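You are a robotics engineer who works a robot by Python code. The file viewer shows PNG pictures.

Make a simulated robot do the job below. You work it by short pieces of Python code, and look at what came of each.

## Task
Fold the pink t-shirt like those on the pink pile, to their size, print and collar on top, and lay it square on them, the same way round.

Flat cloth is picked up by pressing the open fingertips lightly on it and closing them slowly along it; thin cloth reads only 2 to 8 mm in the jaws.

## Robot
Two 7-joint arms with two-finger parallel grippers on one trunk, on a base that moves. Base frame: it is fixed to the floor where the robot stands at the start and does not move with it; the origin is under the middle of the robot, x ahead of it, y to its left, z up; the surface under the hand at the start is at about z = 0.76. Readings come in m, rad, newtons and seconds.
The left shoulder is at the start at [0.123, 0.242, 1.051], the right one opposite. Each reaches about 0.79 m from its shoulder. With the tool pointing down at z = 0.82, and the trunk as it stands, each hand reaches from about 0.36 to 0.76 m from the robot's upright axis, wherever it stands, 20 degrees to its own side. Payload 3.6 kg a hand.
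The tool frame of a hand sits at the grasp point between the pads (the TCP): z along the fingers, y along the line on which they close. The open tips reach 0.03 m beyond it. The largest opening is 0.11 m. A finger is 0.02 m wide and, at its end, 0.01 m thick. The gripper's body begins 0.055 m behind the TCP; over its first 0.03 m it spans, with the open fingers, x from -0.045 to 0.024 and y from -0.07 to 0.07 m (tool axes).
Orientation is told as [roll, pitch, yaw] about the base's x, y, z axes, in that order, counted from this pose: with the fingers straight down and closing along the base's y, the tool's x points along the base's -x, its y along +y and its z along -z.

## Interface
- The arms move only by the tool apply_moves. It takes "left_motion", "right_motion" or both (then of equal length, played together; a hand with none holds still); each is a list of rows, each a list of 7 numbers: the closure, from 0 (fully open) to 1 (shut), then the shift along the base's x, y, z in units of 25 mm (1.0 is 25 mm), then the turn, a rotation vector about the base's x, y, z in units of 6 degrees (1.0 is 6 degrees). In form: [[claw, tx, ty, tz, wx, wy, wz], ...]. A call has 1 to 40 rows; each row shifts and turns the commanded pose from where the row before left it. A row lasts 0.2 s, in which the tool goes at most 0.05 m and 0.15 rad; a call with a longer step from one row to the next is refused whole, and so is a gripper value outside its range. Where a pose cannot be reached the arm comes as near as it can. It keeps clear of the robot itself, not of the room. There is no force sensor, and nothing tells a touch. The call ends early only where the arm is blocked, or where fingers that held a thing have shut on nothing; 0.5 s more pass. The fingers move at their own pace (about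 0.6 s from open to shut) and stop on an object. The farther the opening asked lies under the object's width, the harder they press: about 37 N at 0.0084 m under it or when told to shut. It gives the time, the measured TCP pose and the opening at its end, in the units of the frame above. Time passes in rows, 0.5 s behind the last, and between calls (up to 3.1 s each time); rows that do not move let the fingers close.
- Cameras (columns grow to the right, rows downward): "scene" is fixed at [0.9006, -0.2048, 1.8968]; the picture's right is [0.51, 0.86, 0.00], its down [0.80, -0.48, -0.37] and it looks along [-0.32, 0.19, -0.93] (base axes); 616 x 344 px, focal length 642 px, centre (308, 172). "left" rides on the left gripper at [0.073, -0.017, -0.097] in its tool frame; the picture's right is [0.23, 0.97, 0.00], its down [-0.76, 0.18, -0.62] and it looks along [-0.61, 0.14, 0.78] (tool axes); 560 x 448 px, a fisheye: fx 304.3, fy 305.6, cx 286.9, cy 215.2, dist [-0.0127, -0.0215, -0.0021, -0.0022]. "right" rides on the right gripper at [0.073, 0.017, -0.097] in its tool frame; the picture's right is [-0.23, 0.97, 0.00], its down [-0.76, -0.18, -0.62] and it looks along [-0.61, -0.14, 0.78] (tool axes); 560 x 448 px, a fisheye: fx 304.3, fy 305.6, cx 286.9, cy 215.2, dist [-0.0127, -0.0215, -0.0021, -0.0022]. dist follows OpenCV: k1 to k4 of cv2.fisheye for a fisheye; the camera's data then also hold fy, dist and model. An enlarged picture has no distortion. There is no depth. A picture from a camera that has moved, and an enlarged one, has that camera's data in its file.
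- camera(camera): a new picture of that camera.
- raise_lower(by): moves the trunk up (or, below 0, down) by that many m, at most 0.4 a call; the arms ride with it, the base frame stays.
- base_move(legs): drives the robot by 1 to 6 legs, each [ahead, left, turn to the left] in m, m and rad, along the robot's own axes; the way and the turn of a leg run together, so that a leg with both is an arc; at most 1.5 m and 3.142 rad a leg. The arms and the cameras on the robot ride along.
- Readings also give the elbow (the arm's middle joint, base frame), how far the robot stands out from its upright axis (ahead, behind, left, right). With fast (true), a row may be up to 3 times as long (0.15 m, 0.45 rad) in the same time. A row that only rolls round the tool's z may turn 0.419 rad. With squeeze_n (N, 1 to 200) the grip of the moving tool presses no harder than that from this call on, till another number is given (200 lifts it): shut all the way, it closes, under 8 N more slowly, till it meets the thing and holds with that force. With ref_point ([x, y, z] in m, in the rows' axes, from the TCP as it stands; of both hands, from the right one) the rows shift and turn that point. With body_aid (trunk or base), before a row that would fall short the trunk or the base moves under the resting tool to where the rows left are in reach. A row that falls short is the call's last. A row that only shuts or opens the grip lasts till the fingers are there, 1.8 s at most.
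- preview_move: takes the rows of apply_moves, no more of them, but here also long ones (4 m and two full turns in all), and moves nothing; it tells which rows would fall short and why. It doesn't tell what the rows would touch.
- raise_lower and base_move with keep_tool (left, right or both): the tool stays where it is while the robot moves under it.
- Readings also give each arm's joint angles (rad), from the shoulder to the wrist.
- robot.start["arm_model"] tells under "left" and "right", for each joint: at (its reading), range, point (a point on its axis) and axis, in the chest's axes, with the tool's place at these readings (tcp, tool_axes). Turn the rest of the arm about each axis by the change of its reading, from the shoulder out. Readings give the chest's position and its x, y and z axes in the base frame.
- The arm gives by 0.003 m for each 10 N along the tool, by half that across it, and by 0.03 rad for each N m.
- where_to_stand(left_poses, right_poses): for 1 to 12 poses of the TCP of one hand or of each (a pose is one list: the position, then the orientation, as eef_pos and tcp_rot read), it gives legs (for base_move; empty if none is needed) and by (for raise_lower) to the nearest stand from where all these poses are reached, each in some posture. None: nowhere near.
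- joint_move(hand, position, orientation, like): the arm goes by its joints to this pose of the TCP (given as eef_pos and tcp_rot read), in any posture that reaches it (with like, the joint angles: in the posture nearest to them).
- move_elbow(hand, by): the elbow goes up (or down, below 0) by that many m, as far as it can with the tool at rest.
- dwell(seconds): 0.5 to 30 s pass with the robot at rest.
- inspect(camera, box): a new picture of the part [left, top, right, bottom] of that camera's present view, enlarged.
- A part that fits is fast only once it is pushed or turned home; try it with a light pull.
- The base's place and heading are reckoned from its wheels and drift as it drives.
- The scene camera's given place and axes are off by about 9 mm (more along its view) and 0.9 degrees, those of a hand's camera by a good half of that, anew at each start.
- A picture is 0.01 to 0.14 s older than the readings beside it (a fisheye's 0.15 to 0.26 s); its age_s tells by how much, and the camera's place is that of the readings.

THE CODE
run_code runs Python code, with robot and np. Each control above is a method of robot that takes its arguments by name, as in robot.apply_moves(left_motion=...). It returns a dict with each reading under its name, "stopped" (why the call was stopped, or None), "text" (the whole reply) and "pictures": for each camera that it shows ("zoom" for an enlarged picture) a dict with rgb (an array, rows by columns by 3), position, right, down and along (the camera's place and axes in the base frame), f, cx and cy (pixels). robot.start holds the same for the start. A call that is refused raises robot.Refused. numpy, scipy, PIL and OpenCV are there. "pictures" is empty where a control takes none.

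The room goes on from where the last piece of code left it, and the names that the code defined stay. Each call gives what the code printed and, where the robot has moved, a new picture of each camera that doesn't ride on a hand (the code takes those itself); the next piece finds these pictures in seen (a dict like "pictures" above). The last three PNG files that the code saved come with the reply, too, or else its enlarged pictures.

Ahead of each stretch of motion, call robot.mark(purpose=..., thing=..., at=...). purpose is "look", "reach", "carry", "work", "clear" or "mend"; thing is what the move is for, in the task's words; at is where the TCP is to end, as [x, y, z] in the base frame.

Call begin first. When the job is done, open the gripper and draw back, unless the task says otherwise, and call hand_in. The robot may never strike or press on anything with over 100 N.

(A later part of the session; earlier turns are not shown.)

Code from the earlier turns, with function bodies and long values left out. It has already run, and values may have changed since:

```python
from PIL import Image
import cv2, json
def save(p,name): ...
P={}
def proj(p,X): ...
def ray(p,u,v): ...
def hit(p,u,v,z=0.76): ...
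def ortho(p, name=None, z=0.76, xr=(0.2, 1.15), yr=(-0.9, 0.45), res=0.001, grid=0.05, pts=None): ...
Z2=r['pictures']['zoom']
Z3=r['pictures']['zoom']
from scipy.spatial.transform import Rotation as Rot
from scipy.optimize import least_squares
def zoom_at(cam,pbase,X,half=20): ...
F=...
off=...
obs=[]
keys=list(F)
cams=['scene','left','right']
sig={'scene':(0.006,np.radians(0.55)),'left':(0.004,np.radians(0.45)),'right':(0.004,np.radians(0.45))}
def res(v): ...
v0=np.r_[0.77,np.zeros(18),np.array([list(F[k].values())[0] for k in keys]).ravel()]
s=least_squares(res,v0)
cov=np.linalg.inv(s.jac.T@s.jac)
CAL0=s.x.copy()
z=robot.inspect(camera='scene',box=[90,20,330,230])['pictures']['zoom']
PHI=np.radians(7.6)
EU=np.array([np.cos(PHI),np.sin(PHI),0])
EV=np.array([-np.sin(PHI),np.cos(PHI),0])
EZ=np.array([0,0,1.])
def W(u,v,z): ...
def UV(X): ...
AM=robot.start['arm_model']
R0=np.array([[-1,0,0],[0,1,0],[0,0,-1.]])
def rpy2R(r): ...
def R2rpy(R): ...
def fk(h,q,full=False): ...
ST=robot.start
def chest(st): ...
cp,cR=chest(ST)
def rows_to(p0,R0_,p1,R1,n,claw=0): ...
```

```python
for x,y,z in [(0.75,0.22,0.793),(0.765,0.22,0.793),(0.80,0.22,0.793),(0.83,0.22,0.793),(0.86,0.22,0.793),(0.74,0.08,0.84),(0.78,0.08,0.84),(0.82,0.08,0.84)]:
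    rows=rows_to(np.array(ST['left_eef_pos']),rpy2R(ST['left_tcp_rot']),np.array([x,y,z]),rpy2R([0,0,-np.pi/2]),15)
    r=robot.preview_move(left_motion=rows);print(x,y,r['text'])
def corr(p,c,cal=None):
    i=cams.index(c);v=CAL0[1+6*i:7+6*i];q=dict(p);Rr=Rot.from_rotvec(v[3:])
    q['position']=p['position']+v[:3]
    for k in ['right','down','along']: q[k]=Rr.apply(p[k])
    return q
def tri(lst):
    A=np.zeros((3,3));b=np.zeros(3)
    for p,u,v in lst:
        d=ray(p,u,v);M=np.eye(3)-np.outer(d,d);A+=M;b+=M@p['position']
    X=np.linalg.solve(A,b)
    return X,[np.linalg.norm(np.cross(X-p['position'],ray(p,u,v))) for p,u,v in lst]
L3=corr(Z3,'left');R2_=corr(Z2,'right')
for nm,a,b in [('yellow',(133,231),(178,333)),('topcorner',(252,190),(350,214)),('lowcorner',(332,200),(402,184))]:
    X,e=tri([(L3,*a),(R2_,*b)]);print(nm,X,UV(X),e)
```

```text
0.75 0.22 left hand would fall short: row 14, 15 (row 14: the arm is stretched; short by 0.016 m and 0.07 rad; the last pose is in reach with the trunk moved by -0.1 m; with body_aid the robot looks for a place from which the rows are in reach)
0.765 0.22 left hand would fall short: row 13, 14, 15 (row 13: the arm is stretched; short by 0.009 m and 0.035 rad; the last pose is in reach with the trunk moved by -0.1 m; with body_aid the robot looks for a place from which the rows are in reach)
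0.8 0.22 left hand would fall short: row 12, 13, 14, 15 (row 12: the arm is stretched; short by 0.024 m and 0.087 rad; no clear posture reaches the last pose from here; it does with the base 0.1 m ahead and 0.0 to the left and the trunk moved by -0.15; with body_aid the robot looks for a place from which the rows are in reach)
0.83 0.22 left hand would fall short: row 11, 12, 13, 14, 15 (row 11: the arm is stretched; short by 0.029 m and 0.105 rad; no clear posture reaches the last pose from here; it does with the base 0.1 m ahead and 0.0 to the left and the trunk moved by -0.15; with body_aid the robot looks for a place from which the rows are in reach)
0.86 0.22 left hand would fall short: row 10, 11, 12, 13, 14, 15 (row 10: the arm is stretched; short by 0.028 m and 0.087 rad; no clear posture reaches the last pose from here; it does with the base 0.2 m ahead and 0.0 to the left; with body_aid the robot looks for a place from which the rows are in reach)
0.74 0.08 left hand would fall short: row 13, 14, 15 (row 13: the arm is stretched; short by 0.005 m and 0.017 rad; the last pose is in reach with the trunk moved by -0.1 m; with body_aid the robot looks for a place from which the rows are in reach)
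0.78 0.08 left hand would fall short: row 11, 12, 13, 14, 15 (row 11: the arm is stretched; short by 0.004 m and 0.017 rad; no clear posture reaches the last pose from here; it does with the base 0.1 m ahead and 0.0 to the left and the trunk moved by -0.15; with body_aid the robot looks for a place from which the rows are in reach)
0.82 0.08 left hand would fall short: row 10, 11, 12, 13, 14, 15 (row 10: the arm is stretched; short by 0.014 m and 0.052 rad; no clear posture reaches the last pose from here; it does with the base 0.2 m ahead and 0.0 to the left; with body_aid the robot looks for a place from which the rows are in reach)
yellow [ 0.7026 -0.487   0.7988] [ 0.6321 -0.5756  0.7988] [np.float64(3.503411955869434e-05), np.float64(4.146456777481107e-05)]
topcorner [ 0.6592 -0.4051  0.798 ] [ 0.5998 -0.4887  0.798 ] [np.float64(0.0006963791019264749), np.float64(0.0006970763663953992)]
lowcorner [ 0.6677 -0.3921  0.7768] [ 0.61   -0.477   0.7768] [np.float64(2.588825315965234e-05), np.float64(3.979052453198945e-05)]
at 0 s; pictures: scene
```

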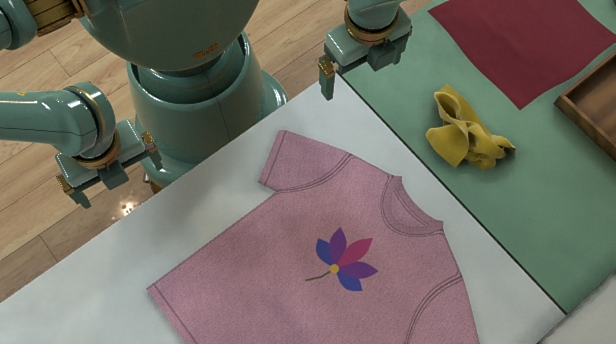

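```python
def orthoT(p,name=None,z=0.769,ur=(0.3,1.05),vr=(-0.8,0.25),res=0.001,grid=0.05,pts=None,gain=1.0):
    q=dict(p);M=np.array([EU,EV,EZ])
    for k in ['position','right','down','along']: q[k]=M@p[k]
    if gain!=1: q['rgb']=np.clip(p['rgb']*float(gain),0,255).astype(np.uint8)
    return ortho(q,name,z,ur,vr,res,grid,pts)
orthoT(L3,'a.png',z=0.799,ur=(0.55,0.9),vr=(-0.75,-0.4),res=0.0004,grid=0.02)
orthoT(corr(P['left'],'left'),'b.png',ur=(0.33,1.0),vr=(-0.5,0.2),res=0.0007)
orthoT(corr(P['scene'],'scene'),'c.png',ur=(0.33,1.0),vr=(-0.5,0.2),res=0.0007)
for i,k in enumerate(keys): print(k,UV(np.r_[CAL0[19+2*i:21+2*i],0.769]))
```

```text
colF [0.7312 0.1041 0.769 ]
colN [0.6167 0.1039 0.769 ]
pet [ 0.6753 -0.0188  0.769 ]
slvN1 [ 0.3954 -0.0207  0.769 ]
slvN2 [ 0.4578 -0.1177  0.769 ]
hemN [ 0.4952 -0.3925  0.769 ]
slvF1 [ 0.9509 -0.0201  0.769 ]
slvF2 [ 0.8939 -0.1163  0.769 ]
hemF [ 0.8535 -0.3917  0.769 ]
at 0 s; pictures: a.png, b.png, c.png
```

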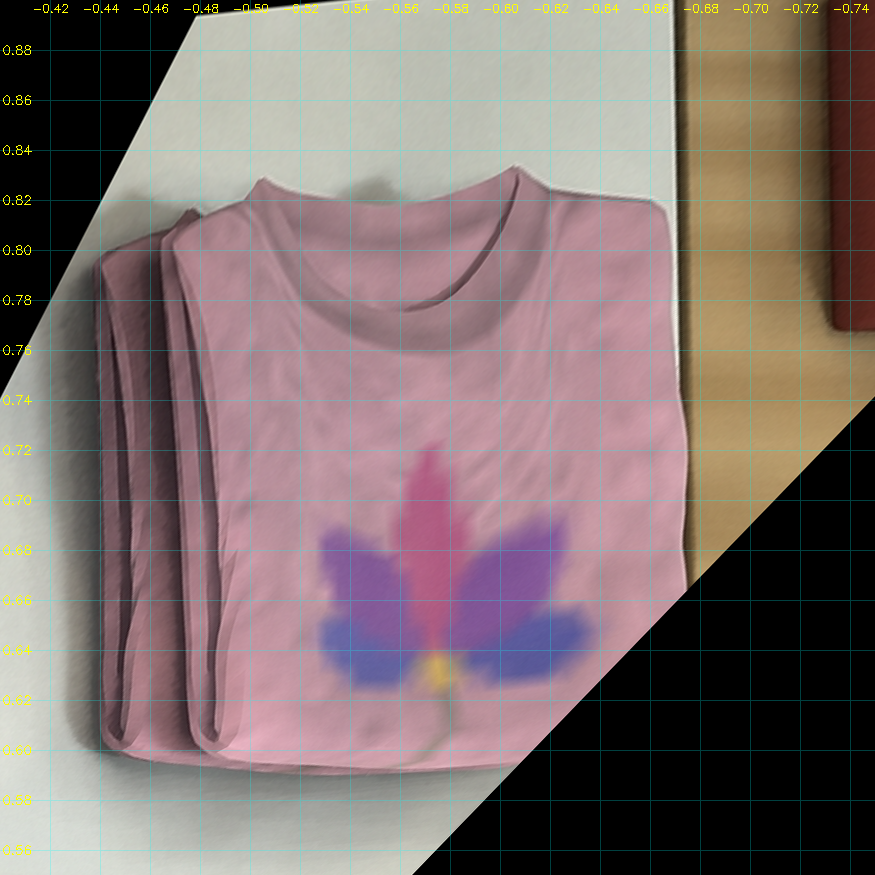

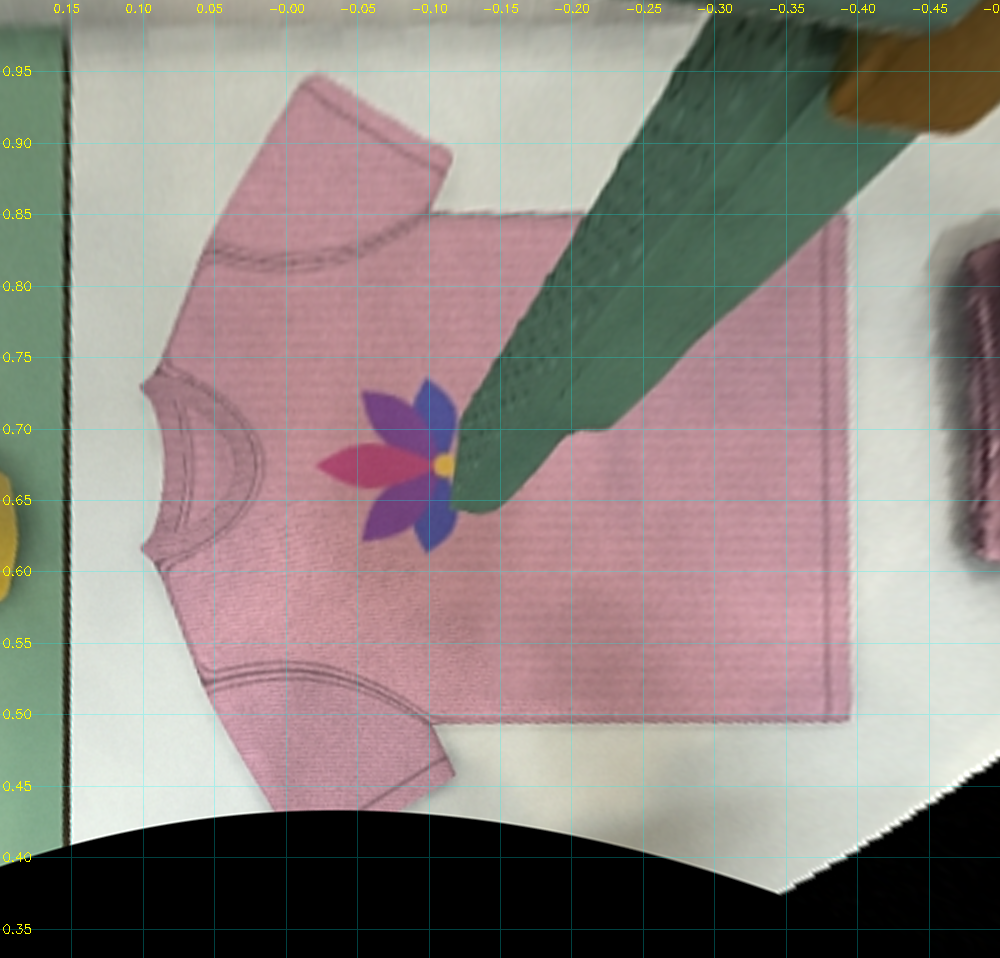

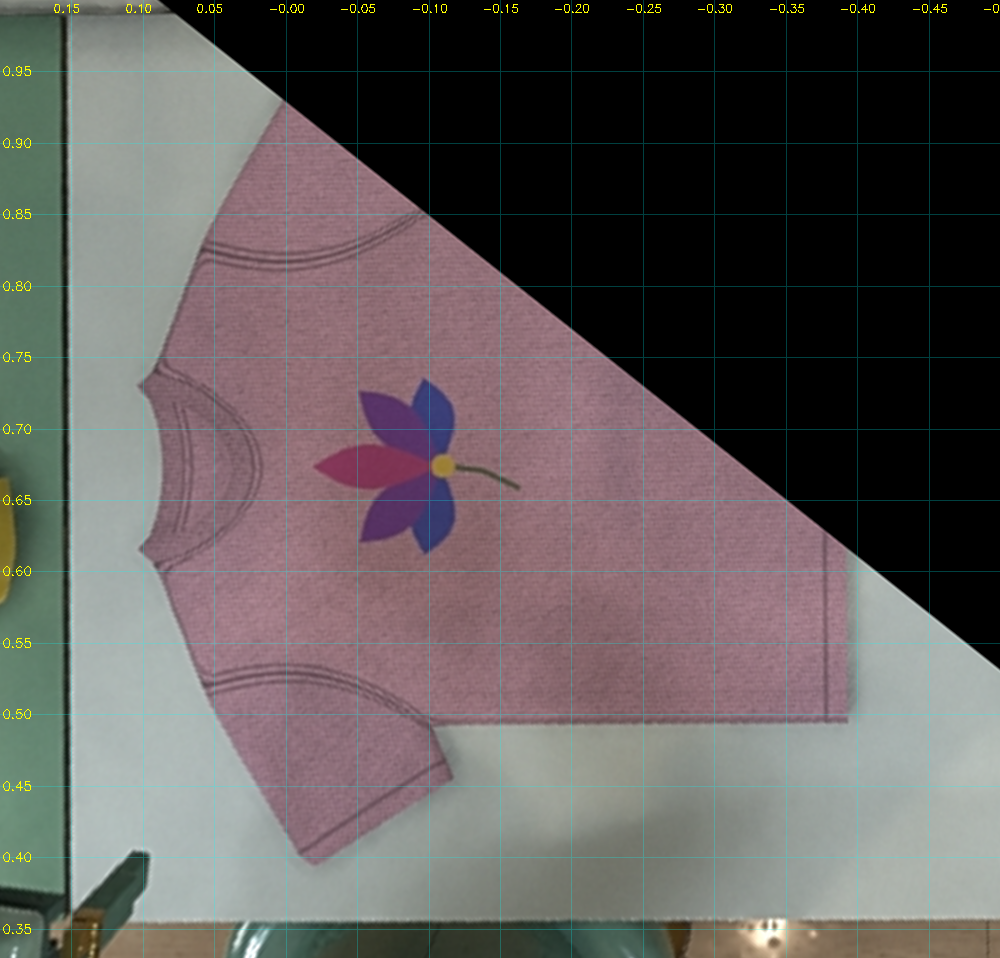

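```python
robot.mark(purpose='reach',thing='pink t-shirt',at=list(W(0.774,0.058,0.795)))
ST=robot.base_move(legs=[[0.074,-0.153,float(PHI+0.002)]])
print(ST['text'])
def show(st):
    for h in ['left','right']:
        print(h,'uvz',UV(st[h+'_eef_pos']),'rot',np.degrees(st[h+'_tcp_rot']).round(1),'w',st[h+'_grip_width'],'q',st[h+'_joint angles'])
    b=st['robot x, y, heading'];print('base uv',UV([b[0],b[1],0])[:2],np.degrees(b[2]),'chest',st['chest position'],'stopped',st['stopped'],'t',st['time'])
show(ST)
def cam(c): return robot.camera(camera=c)['pictures'][c]
P1={c:cam(c) for c in cams}
orthoT(corr(P1['left'],'left'),'a.png')
orthoT(corr(P1['right'],'right'),'b.png')
```

```text
time: 2.0
left_eef_pos: [0.5706, 0.042, 1.0836]
left_tcp_rot: [0.0, 0.004, 0.143]
left_grip_width: 0.11
left_joint angles: [2.489, 0.48, -1.717, 1.588, 2.859, -2.121, 1.845]
left_elbow: [0.39, 0.2619, 1.2181]
right_eef_pos: [0.5596, -0.3483, 1.0022]
right_tcp_rot: [0.002, 0.002, 0.143]
right_grip_width: 0.11
right_joint angles: [2.672, 1.005, -2.053, 2.086, -1.723, 1.916, -2.791]
right_elbow: [0.408, -0.595, 1.1789]
trunk travel left (down, up): [-0.17, 0.593]
robot x, y, heading: [0.0831, -0.1434, 0.138]
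stands out: [0.57, 0.32, 0.43, 0.56]
chest position: [0.1853, -0.1295, 1.0569]
chest axes: [[0.9489, 0.1288, -0.288], [-0.1343, 0.9909, 0.0006], [0.2855, 0.0381, 0.9576]]
left uvz [ 0.5711 -0.0338  1.0836] rot [0.  0.2 8.2] w 0.11 q [2.489, 0.48, -1.717, 1.588, 2.859, -2.121, 1.845]
right uvz [ 0.5086 -0.4193  1.0022] rot [0.1 0.1 8.2] w 0.11 q [2.672, 1.005, -2.053, 2.086, -1.723, 1.916, -2.791]
base uv [ 0.0634 -0.1531] 7.906817572805362 chest [0.1853, -0.1295, 1.0569] stopped None t 2.0
at 2 s; pictures: scene, a.png, b.png
```

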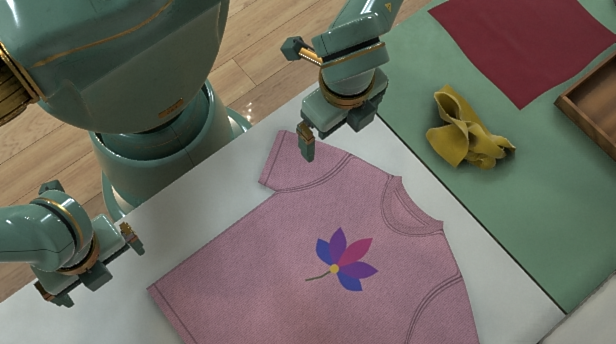

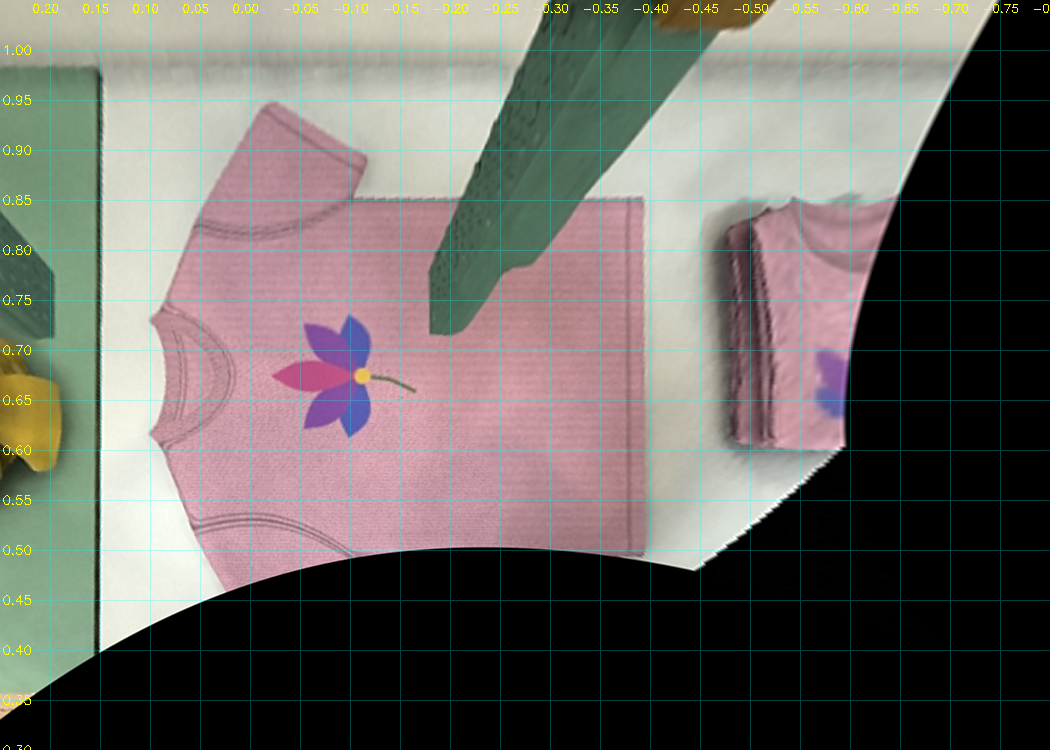

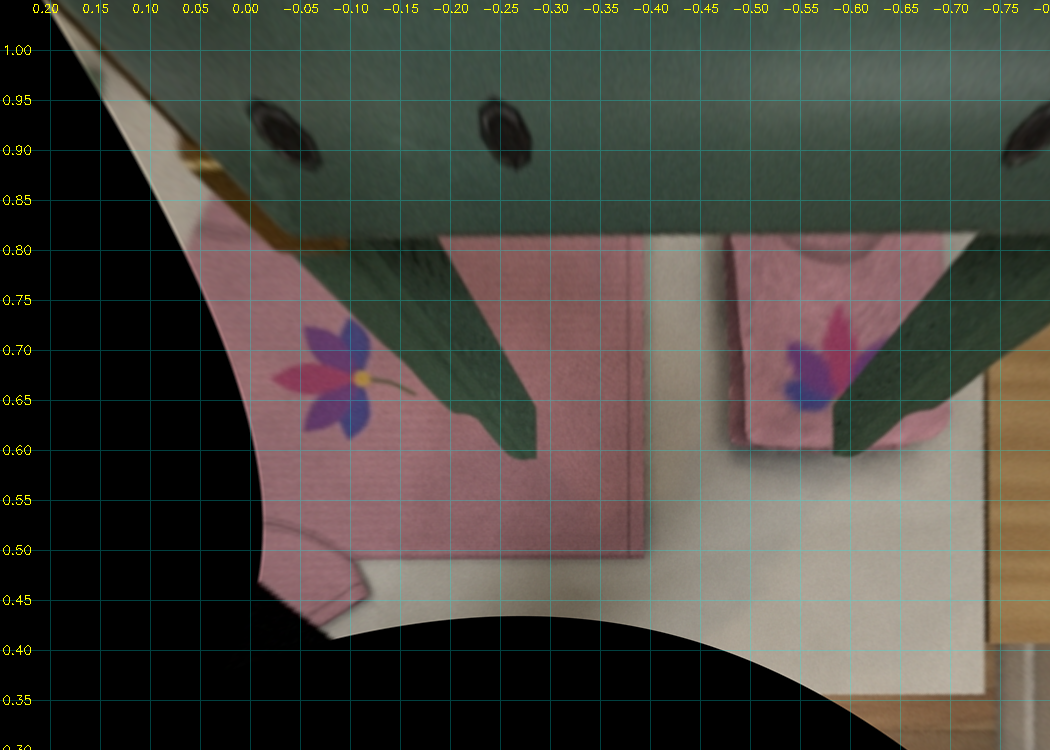

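```python
# hand camera corrections expressed in camera's own axes
CC={}
for c in ['left','right']:
    i=cams.index(c);v=CAL0[1+6*i:7+6*i];M=np.array([P[c]['right'],P[c]['down'],P[c]['along']])
    CC[c]=np.r_[M@v[:3],M@v[3:]]
def corr(p,c):
    q=dict(p)
    if c=='scene': v=CAL0[1:7]
    else:
        M=np.array([p['right'],p['down'],p['along']]).T;v=np.r_[M@CC[c][:3],M@CC[c][3:]]
    Rr=Rot.from_rotvec(v[3:]);q['position']=p['position']+v[:3]
    for k in ['right','down','along']: q[k]=Rr.apply(p[k])
    return q
def zoom(c,box): return robot.inspect(camera=c,box=[float(b) for b in box])['pictures']['zoom']
PZL=zoom('left',[0,90,60,240]);PZR=zoom('right',[80,130,250,300])
a=orthoT(corr(PZL,'left'),z=0.799,ur=(0.55,0.9),vr=(-0.75,-0.4),res=0.0005,grid=0.02)
b=orthoT(corr(PZR,'right'),z=0.799,ur=(0.55,0.9),vr=(-0.75,-0.4),res=0.0005,grid=0.02,gain=1.3)
Image.fromarray(np.hstack([a,b])).save('a.png')
from scipy.spatial.transform import Slerp
def ori(yaw=0,tv=0,tu=0):
    # yaw about z from table heading; tv>0: fingers point away (+u); tu>0: fingers point left (+v)
    return Rot.from_rotvec(EU*np.radians(tu)).as_matrix()@Rot.from_rotvec(-EV*np.radians(tv)).as_matrix()@rpy2R([0,0,PHI+np.radians(yaw)])
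def pose(u,v,tipz,yaw=0,tv=0,tu=0,w=0.11):
    # position is that of the fingertips' middle
    R=ori(yaw,tv,tu);return (W(u,v,tipz)-0.03*R[:,2],R,w)
CMD={h:(np.array(ST[h+'_eef_pos']),rpy2R(ST[h+'_tcp_rot']),0.11) for h in ['left','right']}
def interp(a,b,n,ease=False):
    out=[];w=Rot.from_matrix(b[1]@a[1].T).as_rotvec()
    for i in range(1,n+1):
        s=i/n
        if ease: s=0.5*s+0.5*(s*s*(3-2*s))
        out.append((a[0]+(b[0]-a[0])*s,Rot.from_rotvec(w*s).as_matrix()@a[1],a[2]+(b[2]-a[2])*s))
    return out
def mkrows(start,seq):
    rows=[];a=start
    for b in seq:
        w=Rot.from_matrix(b[1]@a[1].T).as_rotvec()
        rows.append([float(np.clip(1-b[2]/0.11,0,1))]+[float(x) for x in (b[0]-a[0])/0.025]+[float(x) for x in w/np.radians(6)]);a=b
    return rows
def prev(L=None,R=None):
    kw={}
    if L: kw['left_motion']=mkrows(CMD['left'],L)
    if R: kw['right_motion']=mkrows(CMD['right'],R)
    r=robot.preview_move(**kw);print(r['text']);return r
def go(L=None,R=None,quiet=False,**kw):
    global ST
    if L: kw['left_motion']=mkrows(CMD['left'],L)
    if R: kw['right_motion']=mkrows(CMD['right'],R)
    ST=robot.apply_moves(**kw)
    if L: CMD['left']=L[-1]
    if R: CMD['right']=R[-1]
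    if ST['stopped'] or 'short' in ST['text']: print(ST['text'])
    if not quiet:
        for h in ['left','right']:
            p=np.array(ST[h+'_eef_pos']);Rm=rpy2R(ST[h+'_tcp_rot'])
            print(h,'tip',UV(p+0.03*Rm[:,2]),'err',UV(p-CMD[h][0]),'rerr',np.degrees(Rot.from_matrix(Rm@CMD[h][1].T).as_rotvec()).round(1),'w',ST[h+'_grip_width'],'q',ST[h+'_joint angles'])
        print('chest',UV(ST['chest position']),'t',ST['time'])
    return ST
def chain(start,steps):
    out=[];a=start
    for b,n in steps: out+=interp(a,b,n);a=b
    return out
def plan1(h,yaw):
    v=0.058 if h=='left' else -0.374
    return chain(CMD[h],[(pose(0.774,v,0.80,yaw),12),(pose(0.774,v,0.763,yaw),2),(pose(0.81,v,1.0,yaw,25),6),(pose(0.88,v,1.17,yaw,55),6),(pose(0.70,v,0.98,yaw,40),6),(pose(0.50,v,0.78,yaw,30),7)])
prev(plan1('left',-90),plan1('right',90))
prev(plan1('left',90),plan1('right',-90))
```

```text
left hand would fall short: row 38, 39 (row 38: joint 4 at its end (1 is at the shoulder); short by 0.011 m and 0.0 rad; the last pose is in reach with the trunk moved by 0.05 m; with body_aid the robot looks for a place from which the rows are in reach)
right hand would fall short: row 2, 3, 4, 5, 6, 7, 8, 9, 10, 11, 12, 18, 19, 20, 32, 33, 34, 35, 36, 37, 38, 39 (row 2: joint 7 at its end (1 is at the shoulder); short by 0.006 m and 0.035 rad; the last pose is in reach with the trunk moved by 0.05 m; with body_aid the robot looks for a place from which the rows are in reach)
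left hand would fall short: row 32, 33, 34, 35, 36, 37, 38, 39 (row 32: joint 3, 7 at its end (1 is at the shoulder); short by 0.023 m and 0.017 rad; the last pose is in reach with the trunk moved by 0.05 m; with body_aid the robot looks for a place from which the rows are in reach)
right hand would fall short: row 38, 39 (row 38: joint 4 at its end (1 is at the shoulder); short by 0.016 m and 0.0 rad; the last pose is in reach with the trunk moved by 0.05 m; with body_aid the robot looks for a place from which the rows are in reach)
at 2 s; pictures: scene, a.png
```

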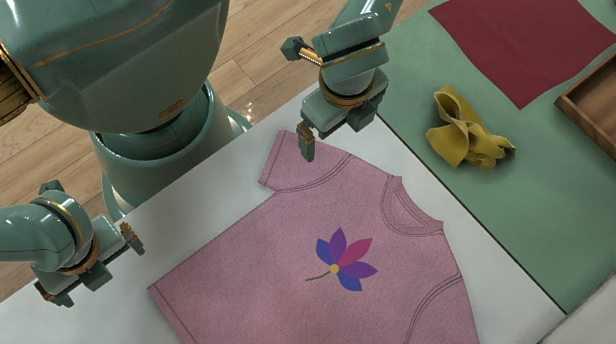

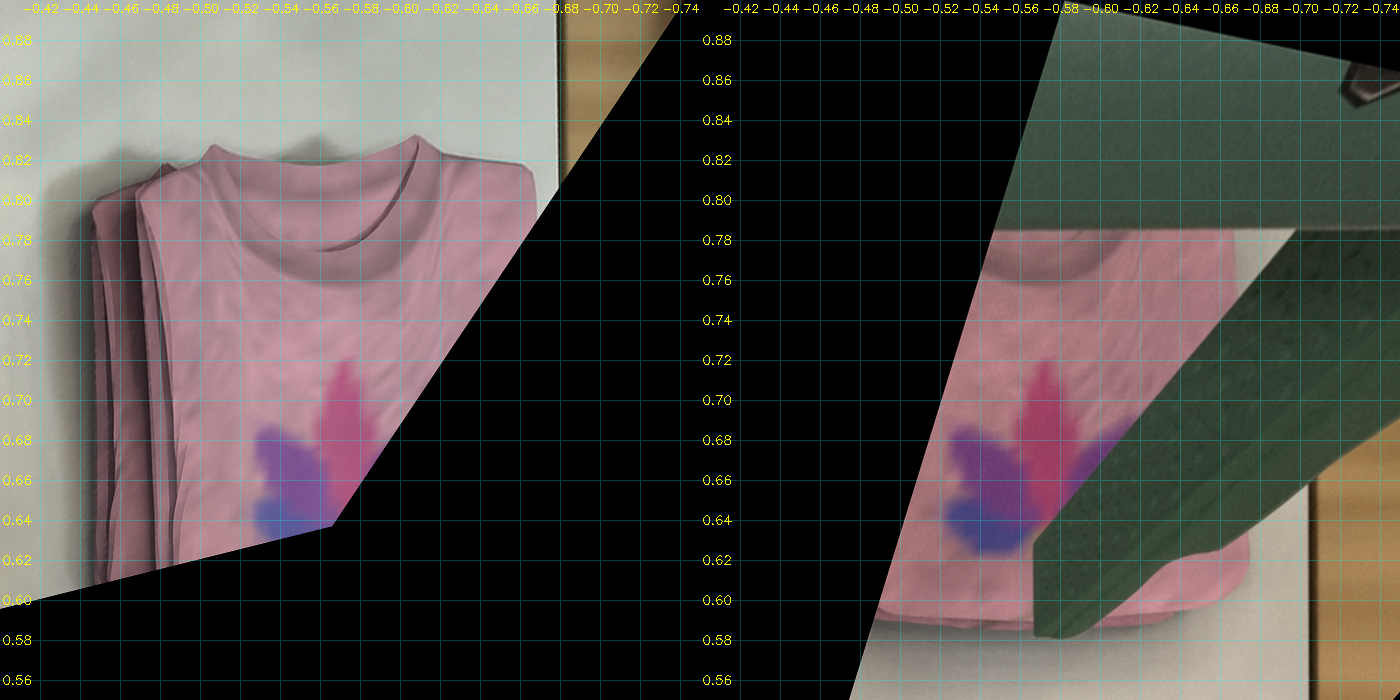

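```python
robot.mark(purpose='reach',thing='pink t-shirt: shoulder and hem on the far fold line',at=list(W(0.774,0.058,0.795)))
L=interp(CMD['left'],pose(0.774,0.058,0.80,-90,w=0.05),14,True)
R=interp(CMD['right'],pose(0.774,-0.374,0.80,-90,w=0.05),14,True)
prev(L,R)
go(L,R)
P2={c:cam(c) for c in ['left','right']}
def big(p,name,k=2,gain=1.0):
    im=np.clip(p['rgb']*float(gain),0,255).astype(np.uint8)
    Image.fromarray(im).resize((im.shape[1]*k,im.shape[0]*k),Image.LANCZOS).save(name)
big(P2['left'],'a.png');big(P2['right'],'b.png',gain=1.3)
```

```text
every row is in reach
left tip [0.7732 0.0582 0.801 ] err [-0.0007  0.0002  0.001 ] rerr [-0.1  0.1  0. ] w 0.05 q [1.702, 0.213, -1.175, 0.602, 1.854, -2.011, -0.56]
right tip [ 0.7729 -0.3729  0.8008] err [-0.0009  0.001   0.0008] rerr [0.3 0.3 0.1] w 0.0495 q [1.93, 0.248, -1.979, 0.628, -1.714, 1.677, -1.742]
chest [ 0.1664 -0.152   1.0569] t 6.3
at 6 s; pictures: scene, a.png, b.png
```

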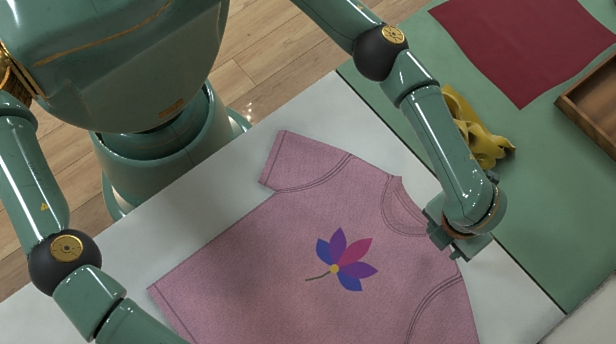

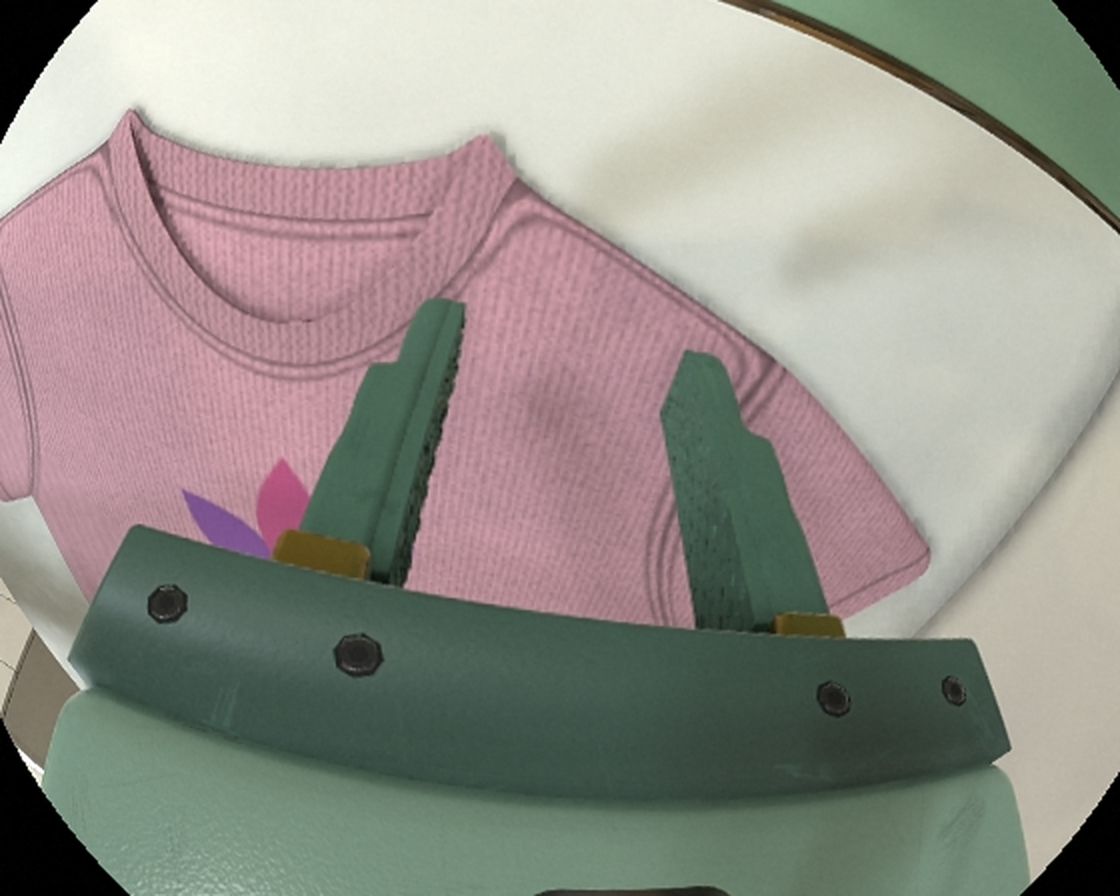

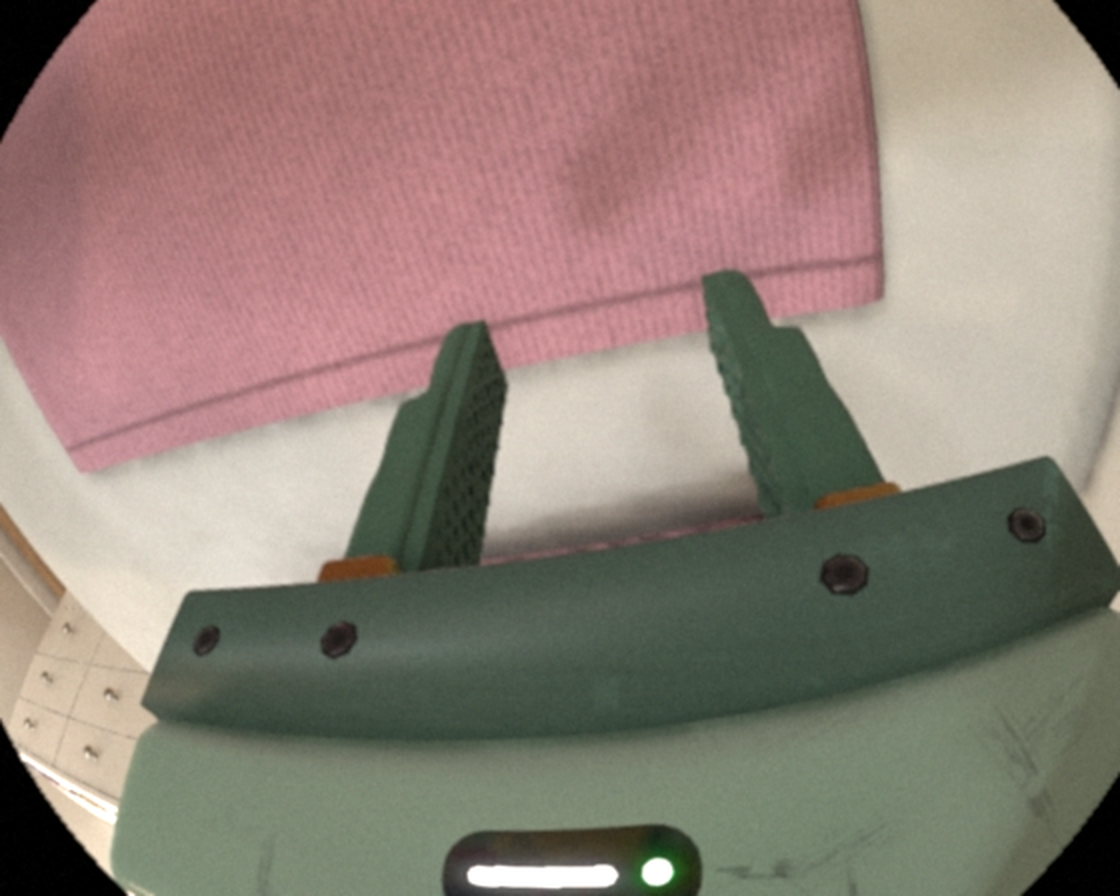

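```python
def tips(h,st=None,w=None):
    st=st or ST
    p=np.array(st[h+'_eef_pos']);R=rpy2R(st[h+'_tcp_rot']);w=w or st[h+'_grip_width']
    return [p+0.03*R[:,2]+sy*w/2*R[:,1]+sx*0.01*R[:,0] for sy in (-1,1) for sx in (-1,1)]
for h in ['left','right']:
    print(h,[ (proj(corr(P2[h],h),t)*2).round(0) for t in tips(h)],[ (proj(P2[h],t)*2).round(0) for t in tips(h)])
a=orthoT(corr(P2['left'],'left'),ur=(0.58,0.98),vr=(-0.1,0.16),res=0.0005,grid=0.02,pts=[UV(t) for t in tips('left')])
b=orthoT(corr(P2['right'],'right'),ur=(0.48,0.88),vr=(-0.52,-0.26),res=0.0005,grid=0.02,pts=[UV(t) for t in tips('right')],gain=1.3)
Image.fromarray(np.hstack([a[:800],b[:800]])).save('a.png')
```

```text
left [array([451., 363.]), array([462., 290.]), array([648., 401.]), array([674., 334.])] [array([467., 359.]), array([478., 287.]), array([659., 396.]), array([684., 330.])]
right [array([509., 385.]), array([486., 319.]), array([698., 348.]), array([687., 277.])] [array([489., 398.]), array([464., 332.]), array([679., 361.]), array([668., 290.])]
at 6 s; pictures: a.png
```

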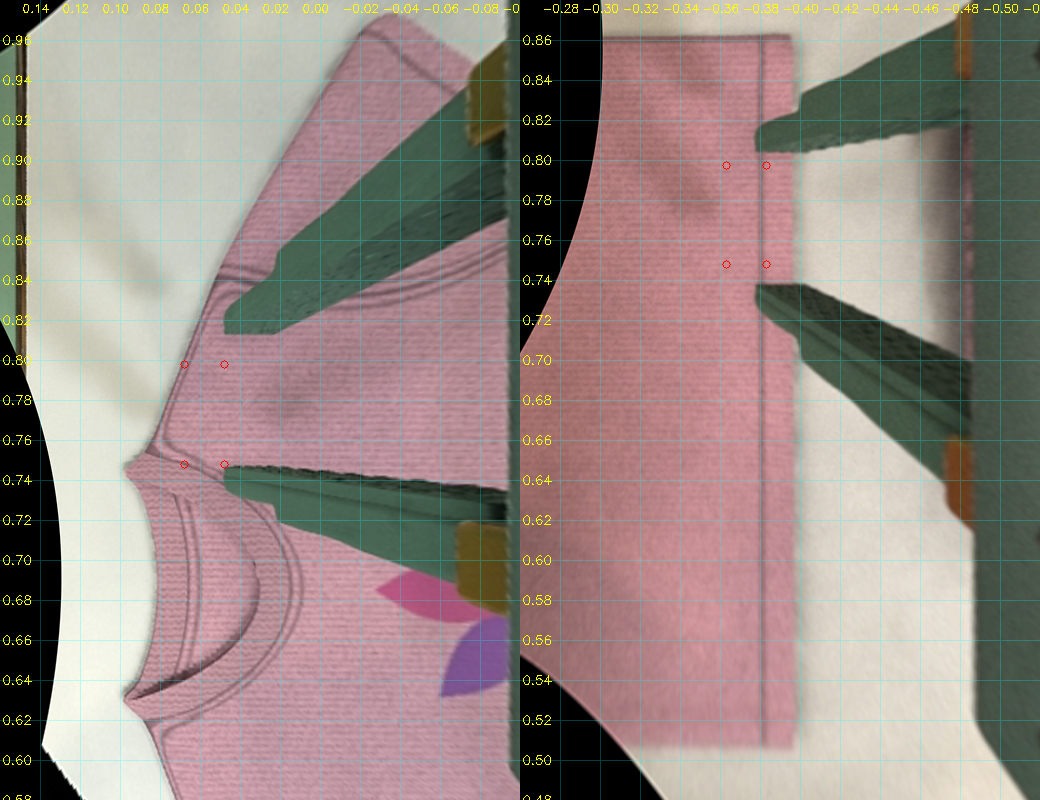

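```python
TZL=zoom('left',[200,110,380,250]);TZR=zoom('right',[205,100,385,240])
im=np.hstack([TZL['rgb'],np.clip(TZR['rgb']*1.5,0,255).astype(np.uint8)])
Image.fromarray(im).save('a.png')
def crop(p,box,k=6,gain=1.5):
    im=np.clip(p['rgb'][box[1]:box[3],box[0]:box[2]]*gain,0,255).astype(np.uint8)
    return np.array(Image.fromarray(im).resize((im.shape[1]*k,im.shape[0]*k),Image.BICUBIC))
Image.fromarray(np.hstack([crop(P['left'],[130,125,190,195],gain=1.1),crop(P['left'],[370,175,430,245],gain=1.1),crop(P['right'],[150,160,210,230]),crop(P['right'],[400,115,460,185])])).save('b.png')
```

```text
at 6 s; pictures: a.png, b.png
```

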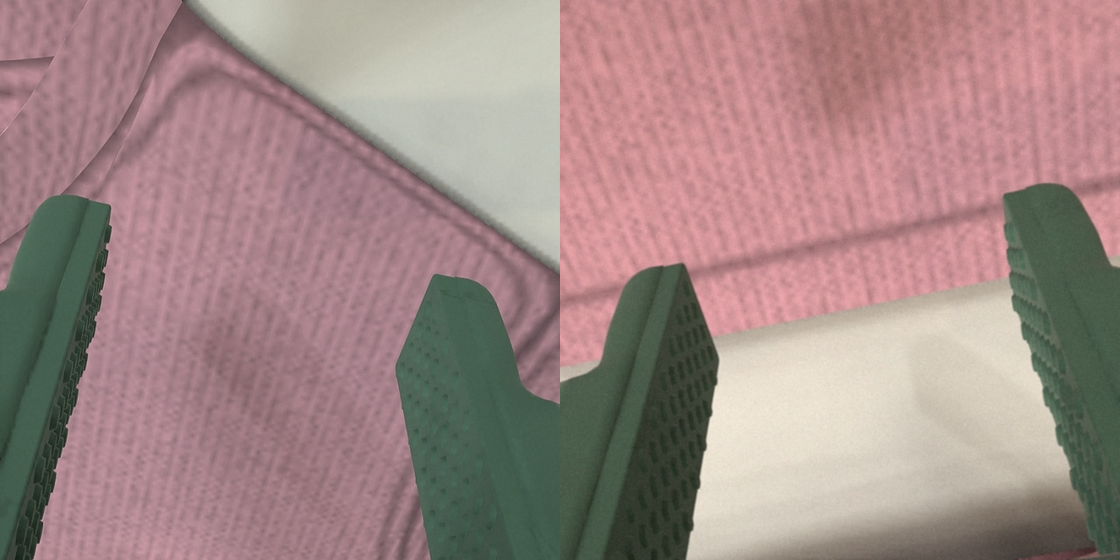

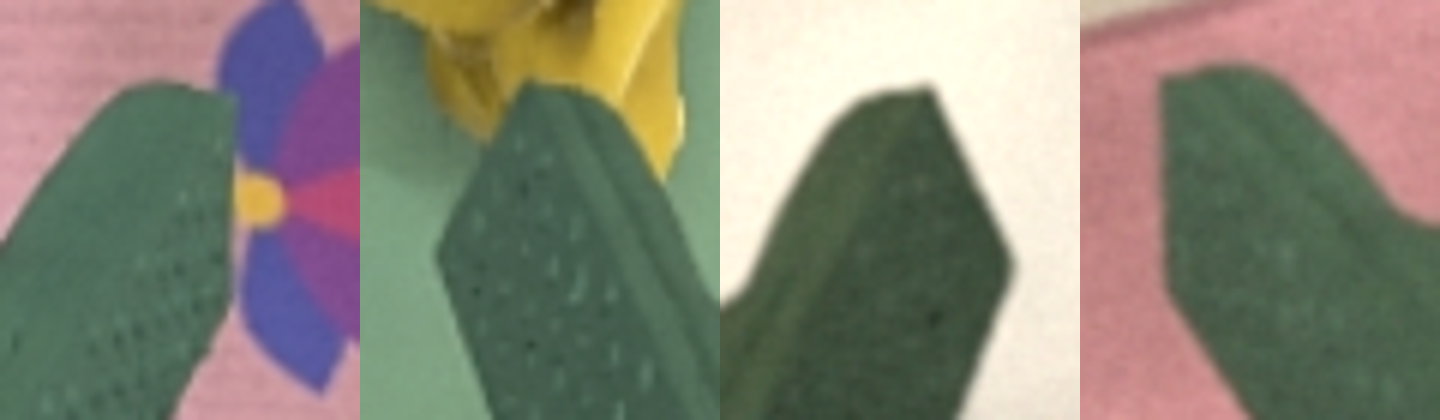

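```python
ST2=ST
FE={'colF':(0.7312,0.1041),'colN':(0.6167,0.1039),'pet':(0.6753,-0.0188),'slvN1':(0.3954,-0.0207),'slvN2':(0.4578,-0.1177),'hemN':(0.4952,-0.3925),'slvF1':(0.9509,-0.0201),'slvF2':(0.8939,-0.1163),'hemF':(0.8535,-0.3917),'petF':(0.726,-0.052),'petN':(0.622,-0.052),'seamF':(0.826,0.056),'seamN':(0.522,0.056),'pitF':(0.852,-0.10),'pitN':(0.494,-0.10)}
def patch(p,u,v,half,z=0.769,res=0.0005):
    return orthoT(p,z=z,ur=(u-half,u+half),vr=(v-half,v+half),res=res,grid=None)
def feat(im):
    f=im.astype(np.float32)+5;return cv2.GaussianBlur(np.log(f[...,0])-np.log(f[...,1]),(0,0),1.5)-0.5*cv2.GaussianBlur(np.log(f.sum(-1)),(0,0),1.5)
views={'s0':(P['scene'],'scene',0),'l0':(P['left'],'left',0),'r0':(P['right'],'right',0),'l1':(P1['left'],'left',1),'r1':(P1['right'],'right',1),'l2':(P2['left'],'left',1),'r2':(P2['right'],'right',1)}
OBS=[]
for k,(u,v) in FE.items():
    ref='l1' if k not in('slvN1','slvN2','hemN','pitN') else 's0'
    T=feat(patch(corr(*views[ref][:2]),u,v,0.013))
    line=k
    for n,(p,c,_) in views.items():
        q=corr(p,c);S=feat(patch(q,u,v,0.033))
        m=cv2.matchTemplate(S,T,cv2.TM_CCOEFF_NORMED);_,mx,_,loc=cv2.minMaxLoc(m)
        du=-(loc[1]-40)*0.0005;dv=-(loc[0]-40)*0.0005
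        px=proj(q,W(u+du,v+dv,0.769));H_,W_=p['rgb'].shape[:2]
        ok=mx>0.88 and 8<px[0]<W_-8 and 8<px[1]<H_-8
        if ok: OBS.append((k,n,px));line+=' | %s %.2f %.1f %.1f'%(n,mx,du*1000,dv*1000)
    print(line)
```

```text
colF | s0 0.99 0.5 2.5 | l0 1.00 -0.5 1.5 | l1 1.00 0.0 0.0 | l2 0.99 15.5 -2.5
colN | s0 1.00 0.0 1.0 | l0 1.00 0.0 0.5 | l1 1.00 0.0 0.0 | l2 0.98 15.0 -2.5
pet | s0 0.99 -0.5 2.0 | l0 0.99 0.5 0.5 | r0 0.97 0.0 1.5 | l1 1.00 0.0 0.0 | r1 0.97 -1.5 0.5 | l2 0.99 11.0 -6.5
slvN1 | s0 1.00 0.0 0.0 | r0 0.98 0.0 -2.5
slvN2 | s0 1.00 0.0 0.0 | l0 0.99 1.5 -1.5 | r0 0.98 -1.5 -2.5 | r1 0.97 -1.0 -4.5
hemN | s0 1.00 0.0 0.0 | l0 0.99 0.5 -1.5 | r0 0.99 -1.0 0.0 | r1 0.99 -2.0 -1.0 | r2 0.98 12.0 -3.5
slvF1 | l0 1.00 0.5 1.0 | l1 1.00 0.0 0.0 | r1 0.96 4.5 13.0
slvF2 | l0 1.00 1.0 1.5 | l1 1.00 0.0 0.0
hemF | l0 0.92 -1.0 0.0 | l1 1.00 0.0 0.0 | r2 0.99 11.5 -3.0
petF | s0 0.99 0.5 2.5 | l0 1.00 0.0 0.5 | l1 1.00 0.0 0.0 | r1 0.99 -1.5 0.0 | l2 0.92 -7.5 -13.0
petN | s0 0.99 -0.5 1.5 | l0 0.99 0.5 0.0 | r0 0.98 0.0 0.5 | l1 1.00 0.0 0.0 | r1 0.98 -1.5 -0.5 | l2 0.99 10.0 -6.5
seamF | s0 0.99 0.5 4.0 | l0 0.99 0.0 1.5 | l1 1.00 0.0 0.0 | l2 0.99 17.0 -3.5
seamN | s0 0.99 -1.5 -0.5 | l0 1.00 0.5 0.5 | l1 1.00 0.0 0.0
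pitF | l0 0.99 0.5 1.5 | l1 1.00 0.0 0.0
pitN | s0 1.00 0.0 0.0 | l0 0.97 1.5 -0.5 | r0 0.97 -0.5 -1.5 | r1 0.96 -1.0 -3.5 | l2 0.95 15.5 -1.5
at 6 s; pictures: none, as the robot has not moved
```

```python
OBS=[o for o in OBS if (o[0],o[1]) not in [('slvF1','r1'),('petF','l2')]]
# finger corners: (picture, hand, state, sx, sy, pixel)
S0=robot.start
TO=[(TZL,'left',ST2,1,-1,(110,205)),(TZL,'left',ST2,1,1,(436,274)),(TZL,'left',ST2,-1,1,(396,368)),
    (TZR,'right',ST2,1,-1,(123,263)),(TZR,'right',ST2,-1,-1,(159,358)),(TZR,'right',ST2,1,1,(444,193)),
    (P['left'],'left',S0,1,-1,(130+236/6-.5,125+96/6-.5)),(P['left'],'left',S0,-1,-1,(130+232/6-.5,125+305/6-.5)),
    (P['left'],'left',S0,1,1,(370+(526-360)/6-.5,175+80/6-.5)),(P['left'],'left',S0,-1,1,(370+(436-360)/6-.5,175+256/6-.5)),
    (P['right'],'right',S0,1,-1,(150+(932-720)/6-.5,160+84/6-.5)),(P['right'],'right',S0,-1,-1,(150+(1016-720)/6-.5,160+265/6-.5)),
    (P['right'],'right',S0,1,1,(400+(1160-1080)/6-.5,115+76/6-.5)),(P['right'],'right',S0,-1,1,(400+(1167-1080)/6-.5,115+292/6-.5))]
def applyc(p,cc):
    q=dict(p);M=np.array([p['right'],p['down'],p['along']]).T
    Rr=Rot.from_rotvec(M@cc[3:]).as_matrix();q['position']=p['position']+M@cc[:3]
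    for k in ['right','down','along']: q[k]=Rr@p[k]
    return q
def applyw(p,t,r,c):
    q=dict(p);Rr=Rot.from_rotvec(r).as_matrix();q['position']=c+Rr@(p['position']-c)+t
    for k in ['right','down','along']: q[k]=Rr@p[k]
    return q
fk_=list(FE);post={'l0':0,'l1':0,'r0':1,'r1':1,'l2':2,'r2':3}
def unpack(v):
    return dict(z=v[0],scene=v[1:7],left=v[7:13],right=v[13:19],geo=v[19:22],odo=v[22:25],tool=v[25:49].reshape(4,6),Q=v[49:].reshape(-1,2))
def res(v):
    d=unpack(v);r=[];C={}
    for n,(p,c,stn) in views.items():
        q=applyc(p,d[c])
        if c!='scene':
            t=d['tool'][post[n]];q=applyw(q,t[:3],t[3:],p['position'])
            if stn: q=applyw(q,np.r_[d['odo'][:2],0],[0,0,d['odo'][2]],np.array([0.083,-0.143,0]))
        C[n]=q
    for k,n,px in OBS:
        h=UV(hit(C[n],px[0],px[1],d['z']));r+=list((h[:2]-d['Q'][fk_.index(k)])/0.0008)
    for p,h,st,sx,sy,px in TO:
        Rm=rpy2R(st[h+'_tcp_rot']);X=np.array(st[h+'_eef_pos'])+Rm@np.array([sx*(0.01+d['geo'][0]),sy*(st[h+'_grip_width']/2+d['geo'][1]),0.03+d['geo'][2]])
        q=applyc(p,d[h]);r+=list((proj(q,X)-px)/q['f']/0.003)
    r+=list(d['scene']/np.array([.006,.006,.009,.009,.009,.009]))
    for h in ['left','right']: r+=list(d[h]/np.array([.004,.004,.005,.007,.007,.007]))
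    r+=list(d['geo']/0.001)+list(d['odo']/np.array([.003,.003,.005]))+list((d['tool']/np.array([.0025]*3+[.005]*3)).ravel())
    return np.array(r)
v0=np.r_[0.769,np.zeros(48),np.array([FE[k] for k in fk_]).ravel()]
s=least_squares(res,v0);D=unpack(s.x);cov=np.linalg.inv(s.jac.T@s.jac)
print('cost',s.cost,len(s.fun),'sz',np.sqrt(cov[0,0]))
for k in D:
    if k!='Q': print(k,D[k])
for k,q in zip(fk_,D['Q']): print(k,q)
```

```text
cost 45.636291622249516 188 sz 0.0021758190100094796
z 0.763533215105092
scene [-0.0042  0.0006 -0.0034  0.0038  0.0048  0.0016]
left [ 0.0009 -0.0047  0.0045 -0.0009  0.0025 -0.0054]
right [-0.0044  0.0036  0.0044  0.007  -0.0148 -0.0029]
geo [-0.0004  0.001  -0.0003]
odo [ 0.0007 -0.0004  0.0007]
tool [[ 0.0022 -0.0012  0.0001  0.0081 -0.0054 -0.0014]
 [ 0.0035  0.0005  0.0033 -0.0005  0.0037 -0.0028]
 [-0.0034  0.0008 -0.004   0.0039  0.0139  0.0029]
 [-0.0021  0.0006  0.0004  0.0002  0.0014 -0.0038]]
colF [0.7384 0.1047]
colN [0.6226 0.1034]
pet [ 0.6811 -0.0204]
slvN1 [ 0.4004 -0.0234]
slvN2 [ 0.4624 -0.1217]
hemN [ 0.4992 -0.3971]
slvF1 [ 0.9622 -0.021 ]
slvF2 [ 0.9039 -0.1183]
hemF [ 0.8611 -0.3967]
petF [ 0.7324 -0.0537]
petN [ 0.6272 -0.0543]
seamF [0.8343 0.0568]
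seamN [0.5262 0.0544]
pitF [ 0.8609 -0.1018]
pitN [ 0.4994 -0.1031]
at 6 s; pictures: none, as the robot has not moved
```

```python
CC={c:D[c].copy() for c in cams}
def corr(p,c): return applyc(p,CC[c])
for k,n,px in OBS:
    if n in('l2','r2'):
        p,c,_=views[n];print(k,n,UV(hit(corr(p,c),px[0],px[1],0.767 if n=='l2' else 0.7635)))
a=orthoT(corr(P2['left'],'left'),z=0.767,ur=(0.58,0.98),vr=(-0.1,0.16),res=0.0005,grid=0.02,pts=[UV(t) for t in tips('left')])
b=orthoT(corr(P2['right'],'right'),z=0.7635,ur=(0.48,0.88),vr=(-0.52,-0.26),res=0.0005,grid=0.02,pts=[UV(t) for t in tips('right')],gain=1.3)
Image.fromarray(np.hstack([a[:800],b[:800]])).save('a.png')
```

```text
colF l2 [0.7442 0.1029 0.767 ]
colN l2 [0.6294 0.1023 0.767 ]
pet l2 [ 0.6842 -0.0239  0.767 ]
hemN r2 [ 0.5024 -0.3987  0.7635]
hemF r2 [ 0.8629 -0.3972  0.7635]
petN l2 [ 0.63   -0.0574  0.767 ]
seamF l2 [0.8401 0.0543 0.767 ]
pitN l2 [ 0.507  -0.1013  0.767 ]
at 6 s; pictures: a.png
```

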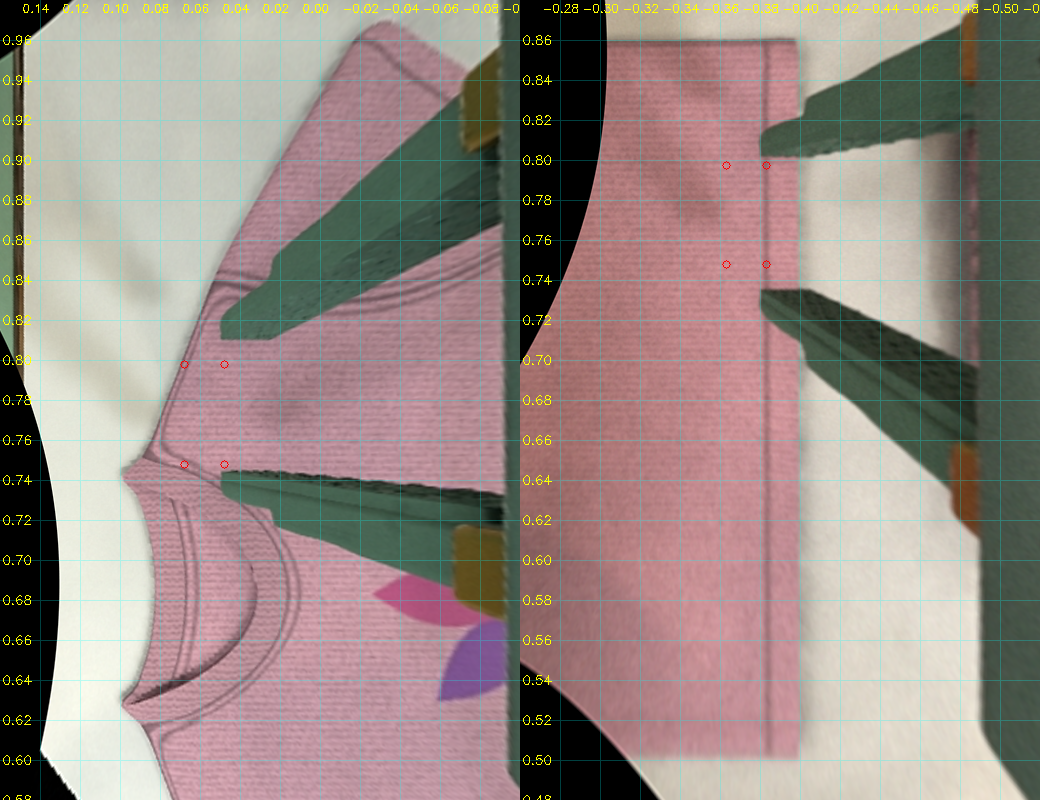

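```python
L=chain(CMD['left'],[(pose(0.787,0.048,0.776,-90,w=0.046),2),(pose(0.787,0.048,0.761,-90,w=0.046),3)])
R=chain(CMD['right'],[(pose(0.783,-0.381,0.773,-90,w=0.046),2),(pose(0.783,-0.381,0.758,-90,w=0.046),3)])
prev(L,R)
go(L,R)
def handz(name='a.png'):
    a=zoom('left',[170,90,410,290]);b=zoom('right',[175,80,415,280])
    Image.fromarray(np.hstack([a['rgb'],np.clip(b['rgb']*1.3,0,255).astype(np.uint8)])).save(name);return a,b
_=handz()
```

```text
left hand would fall short: row 2 (row 2: the arm is stretched; short by 0.004 m and 0.0 rad; the last pose is in reach with the trunk moved by -0.1 m; with body_aid the robot looks for a place from which the rows are in reach)
time: 7.6
left_eef_pos: [0.7711, 0.1528, 0.81]
left_tcp_rot: [0.002, 0.0, -1.437]
left_grip_width: 0.0461
left_joint angles: [1.747, -0.002, -1.15, 0.152, 1.717, -1.834, -0.852]
left_elbow: [0.483, 0.128, 1.0279]
left hand out of reach, approached as far as the arm can: row 2 (row 2: the arm is stretched; short by 0.004 m and 0.0 rad)
right_eef_pos: [0.8245, -0.2737, 0.8039]
right_tcp_rot: [-0.001, 0.002, -1.436]
right_grip_width: 0.0464
right_joint angles: [1.848, 0.171, -1.977, 0.433, -1.702, 1.667, -1.843]
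right_elbow: [0.548, -0.3508, 1.0359]
left joints allow a turn about the tool's z of: [2.269, -3.84]
right joints allow a turn about the tool's z of: [5.061, -1.047]
trunk travel left (down, up): [-0.17, 0.593]
robot x, y, heading: [0.0828, -0.1431, 0.138]
stands out: [0.78, 0.32, 0.31, 0.34]
chest position: [0.185, -0.1287, 1.0571]
chest axes: [[0.949, 0.1287, -0.2877], [-0.1343, 0.9909, 0.0], [0.2851, 0.0387, 0.9577]]
left tip [0.7846 0.0495 0.78  ] err [-0.0025  0.0015  0.019 ] rerr [ 0.  -0.1  0.1] w 0.0461 q [1.747, -0.002, -1.15, 0.152, 1.717, -1.834, -0.852]
right tip [ 0.781  -0.3803  0.7739] err [-0.0019  0.0007  0.0159] rerr [0.1 0.1 0.1] w 0.0464 q [1.848, 0.171, -1.977, 0.433, -1.702, 1.667, -1.843]
chest [ 0.1664 -0.152   1.0571] t 7.6
at 8 s; pictures: scene, a.png
```

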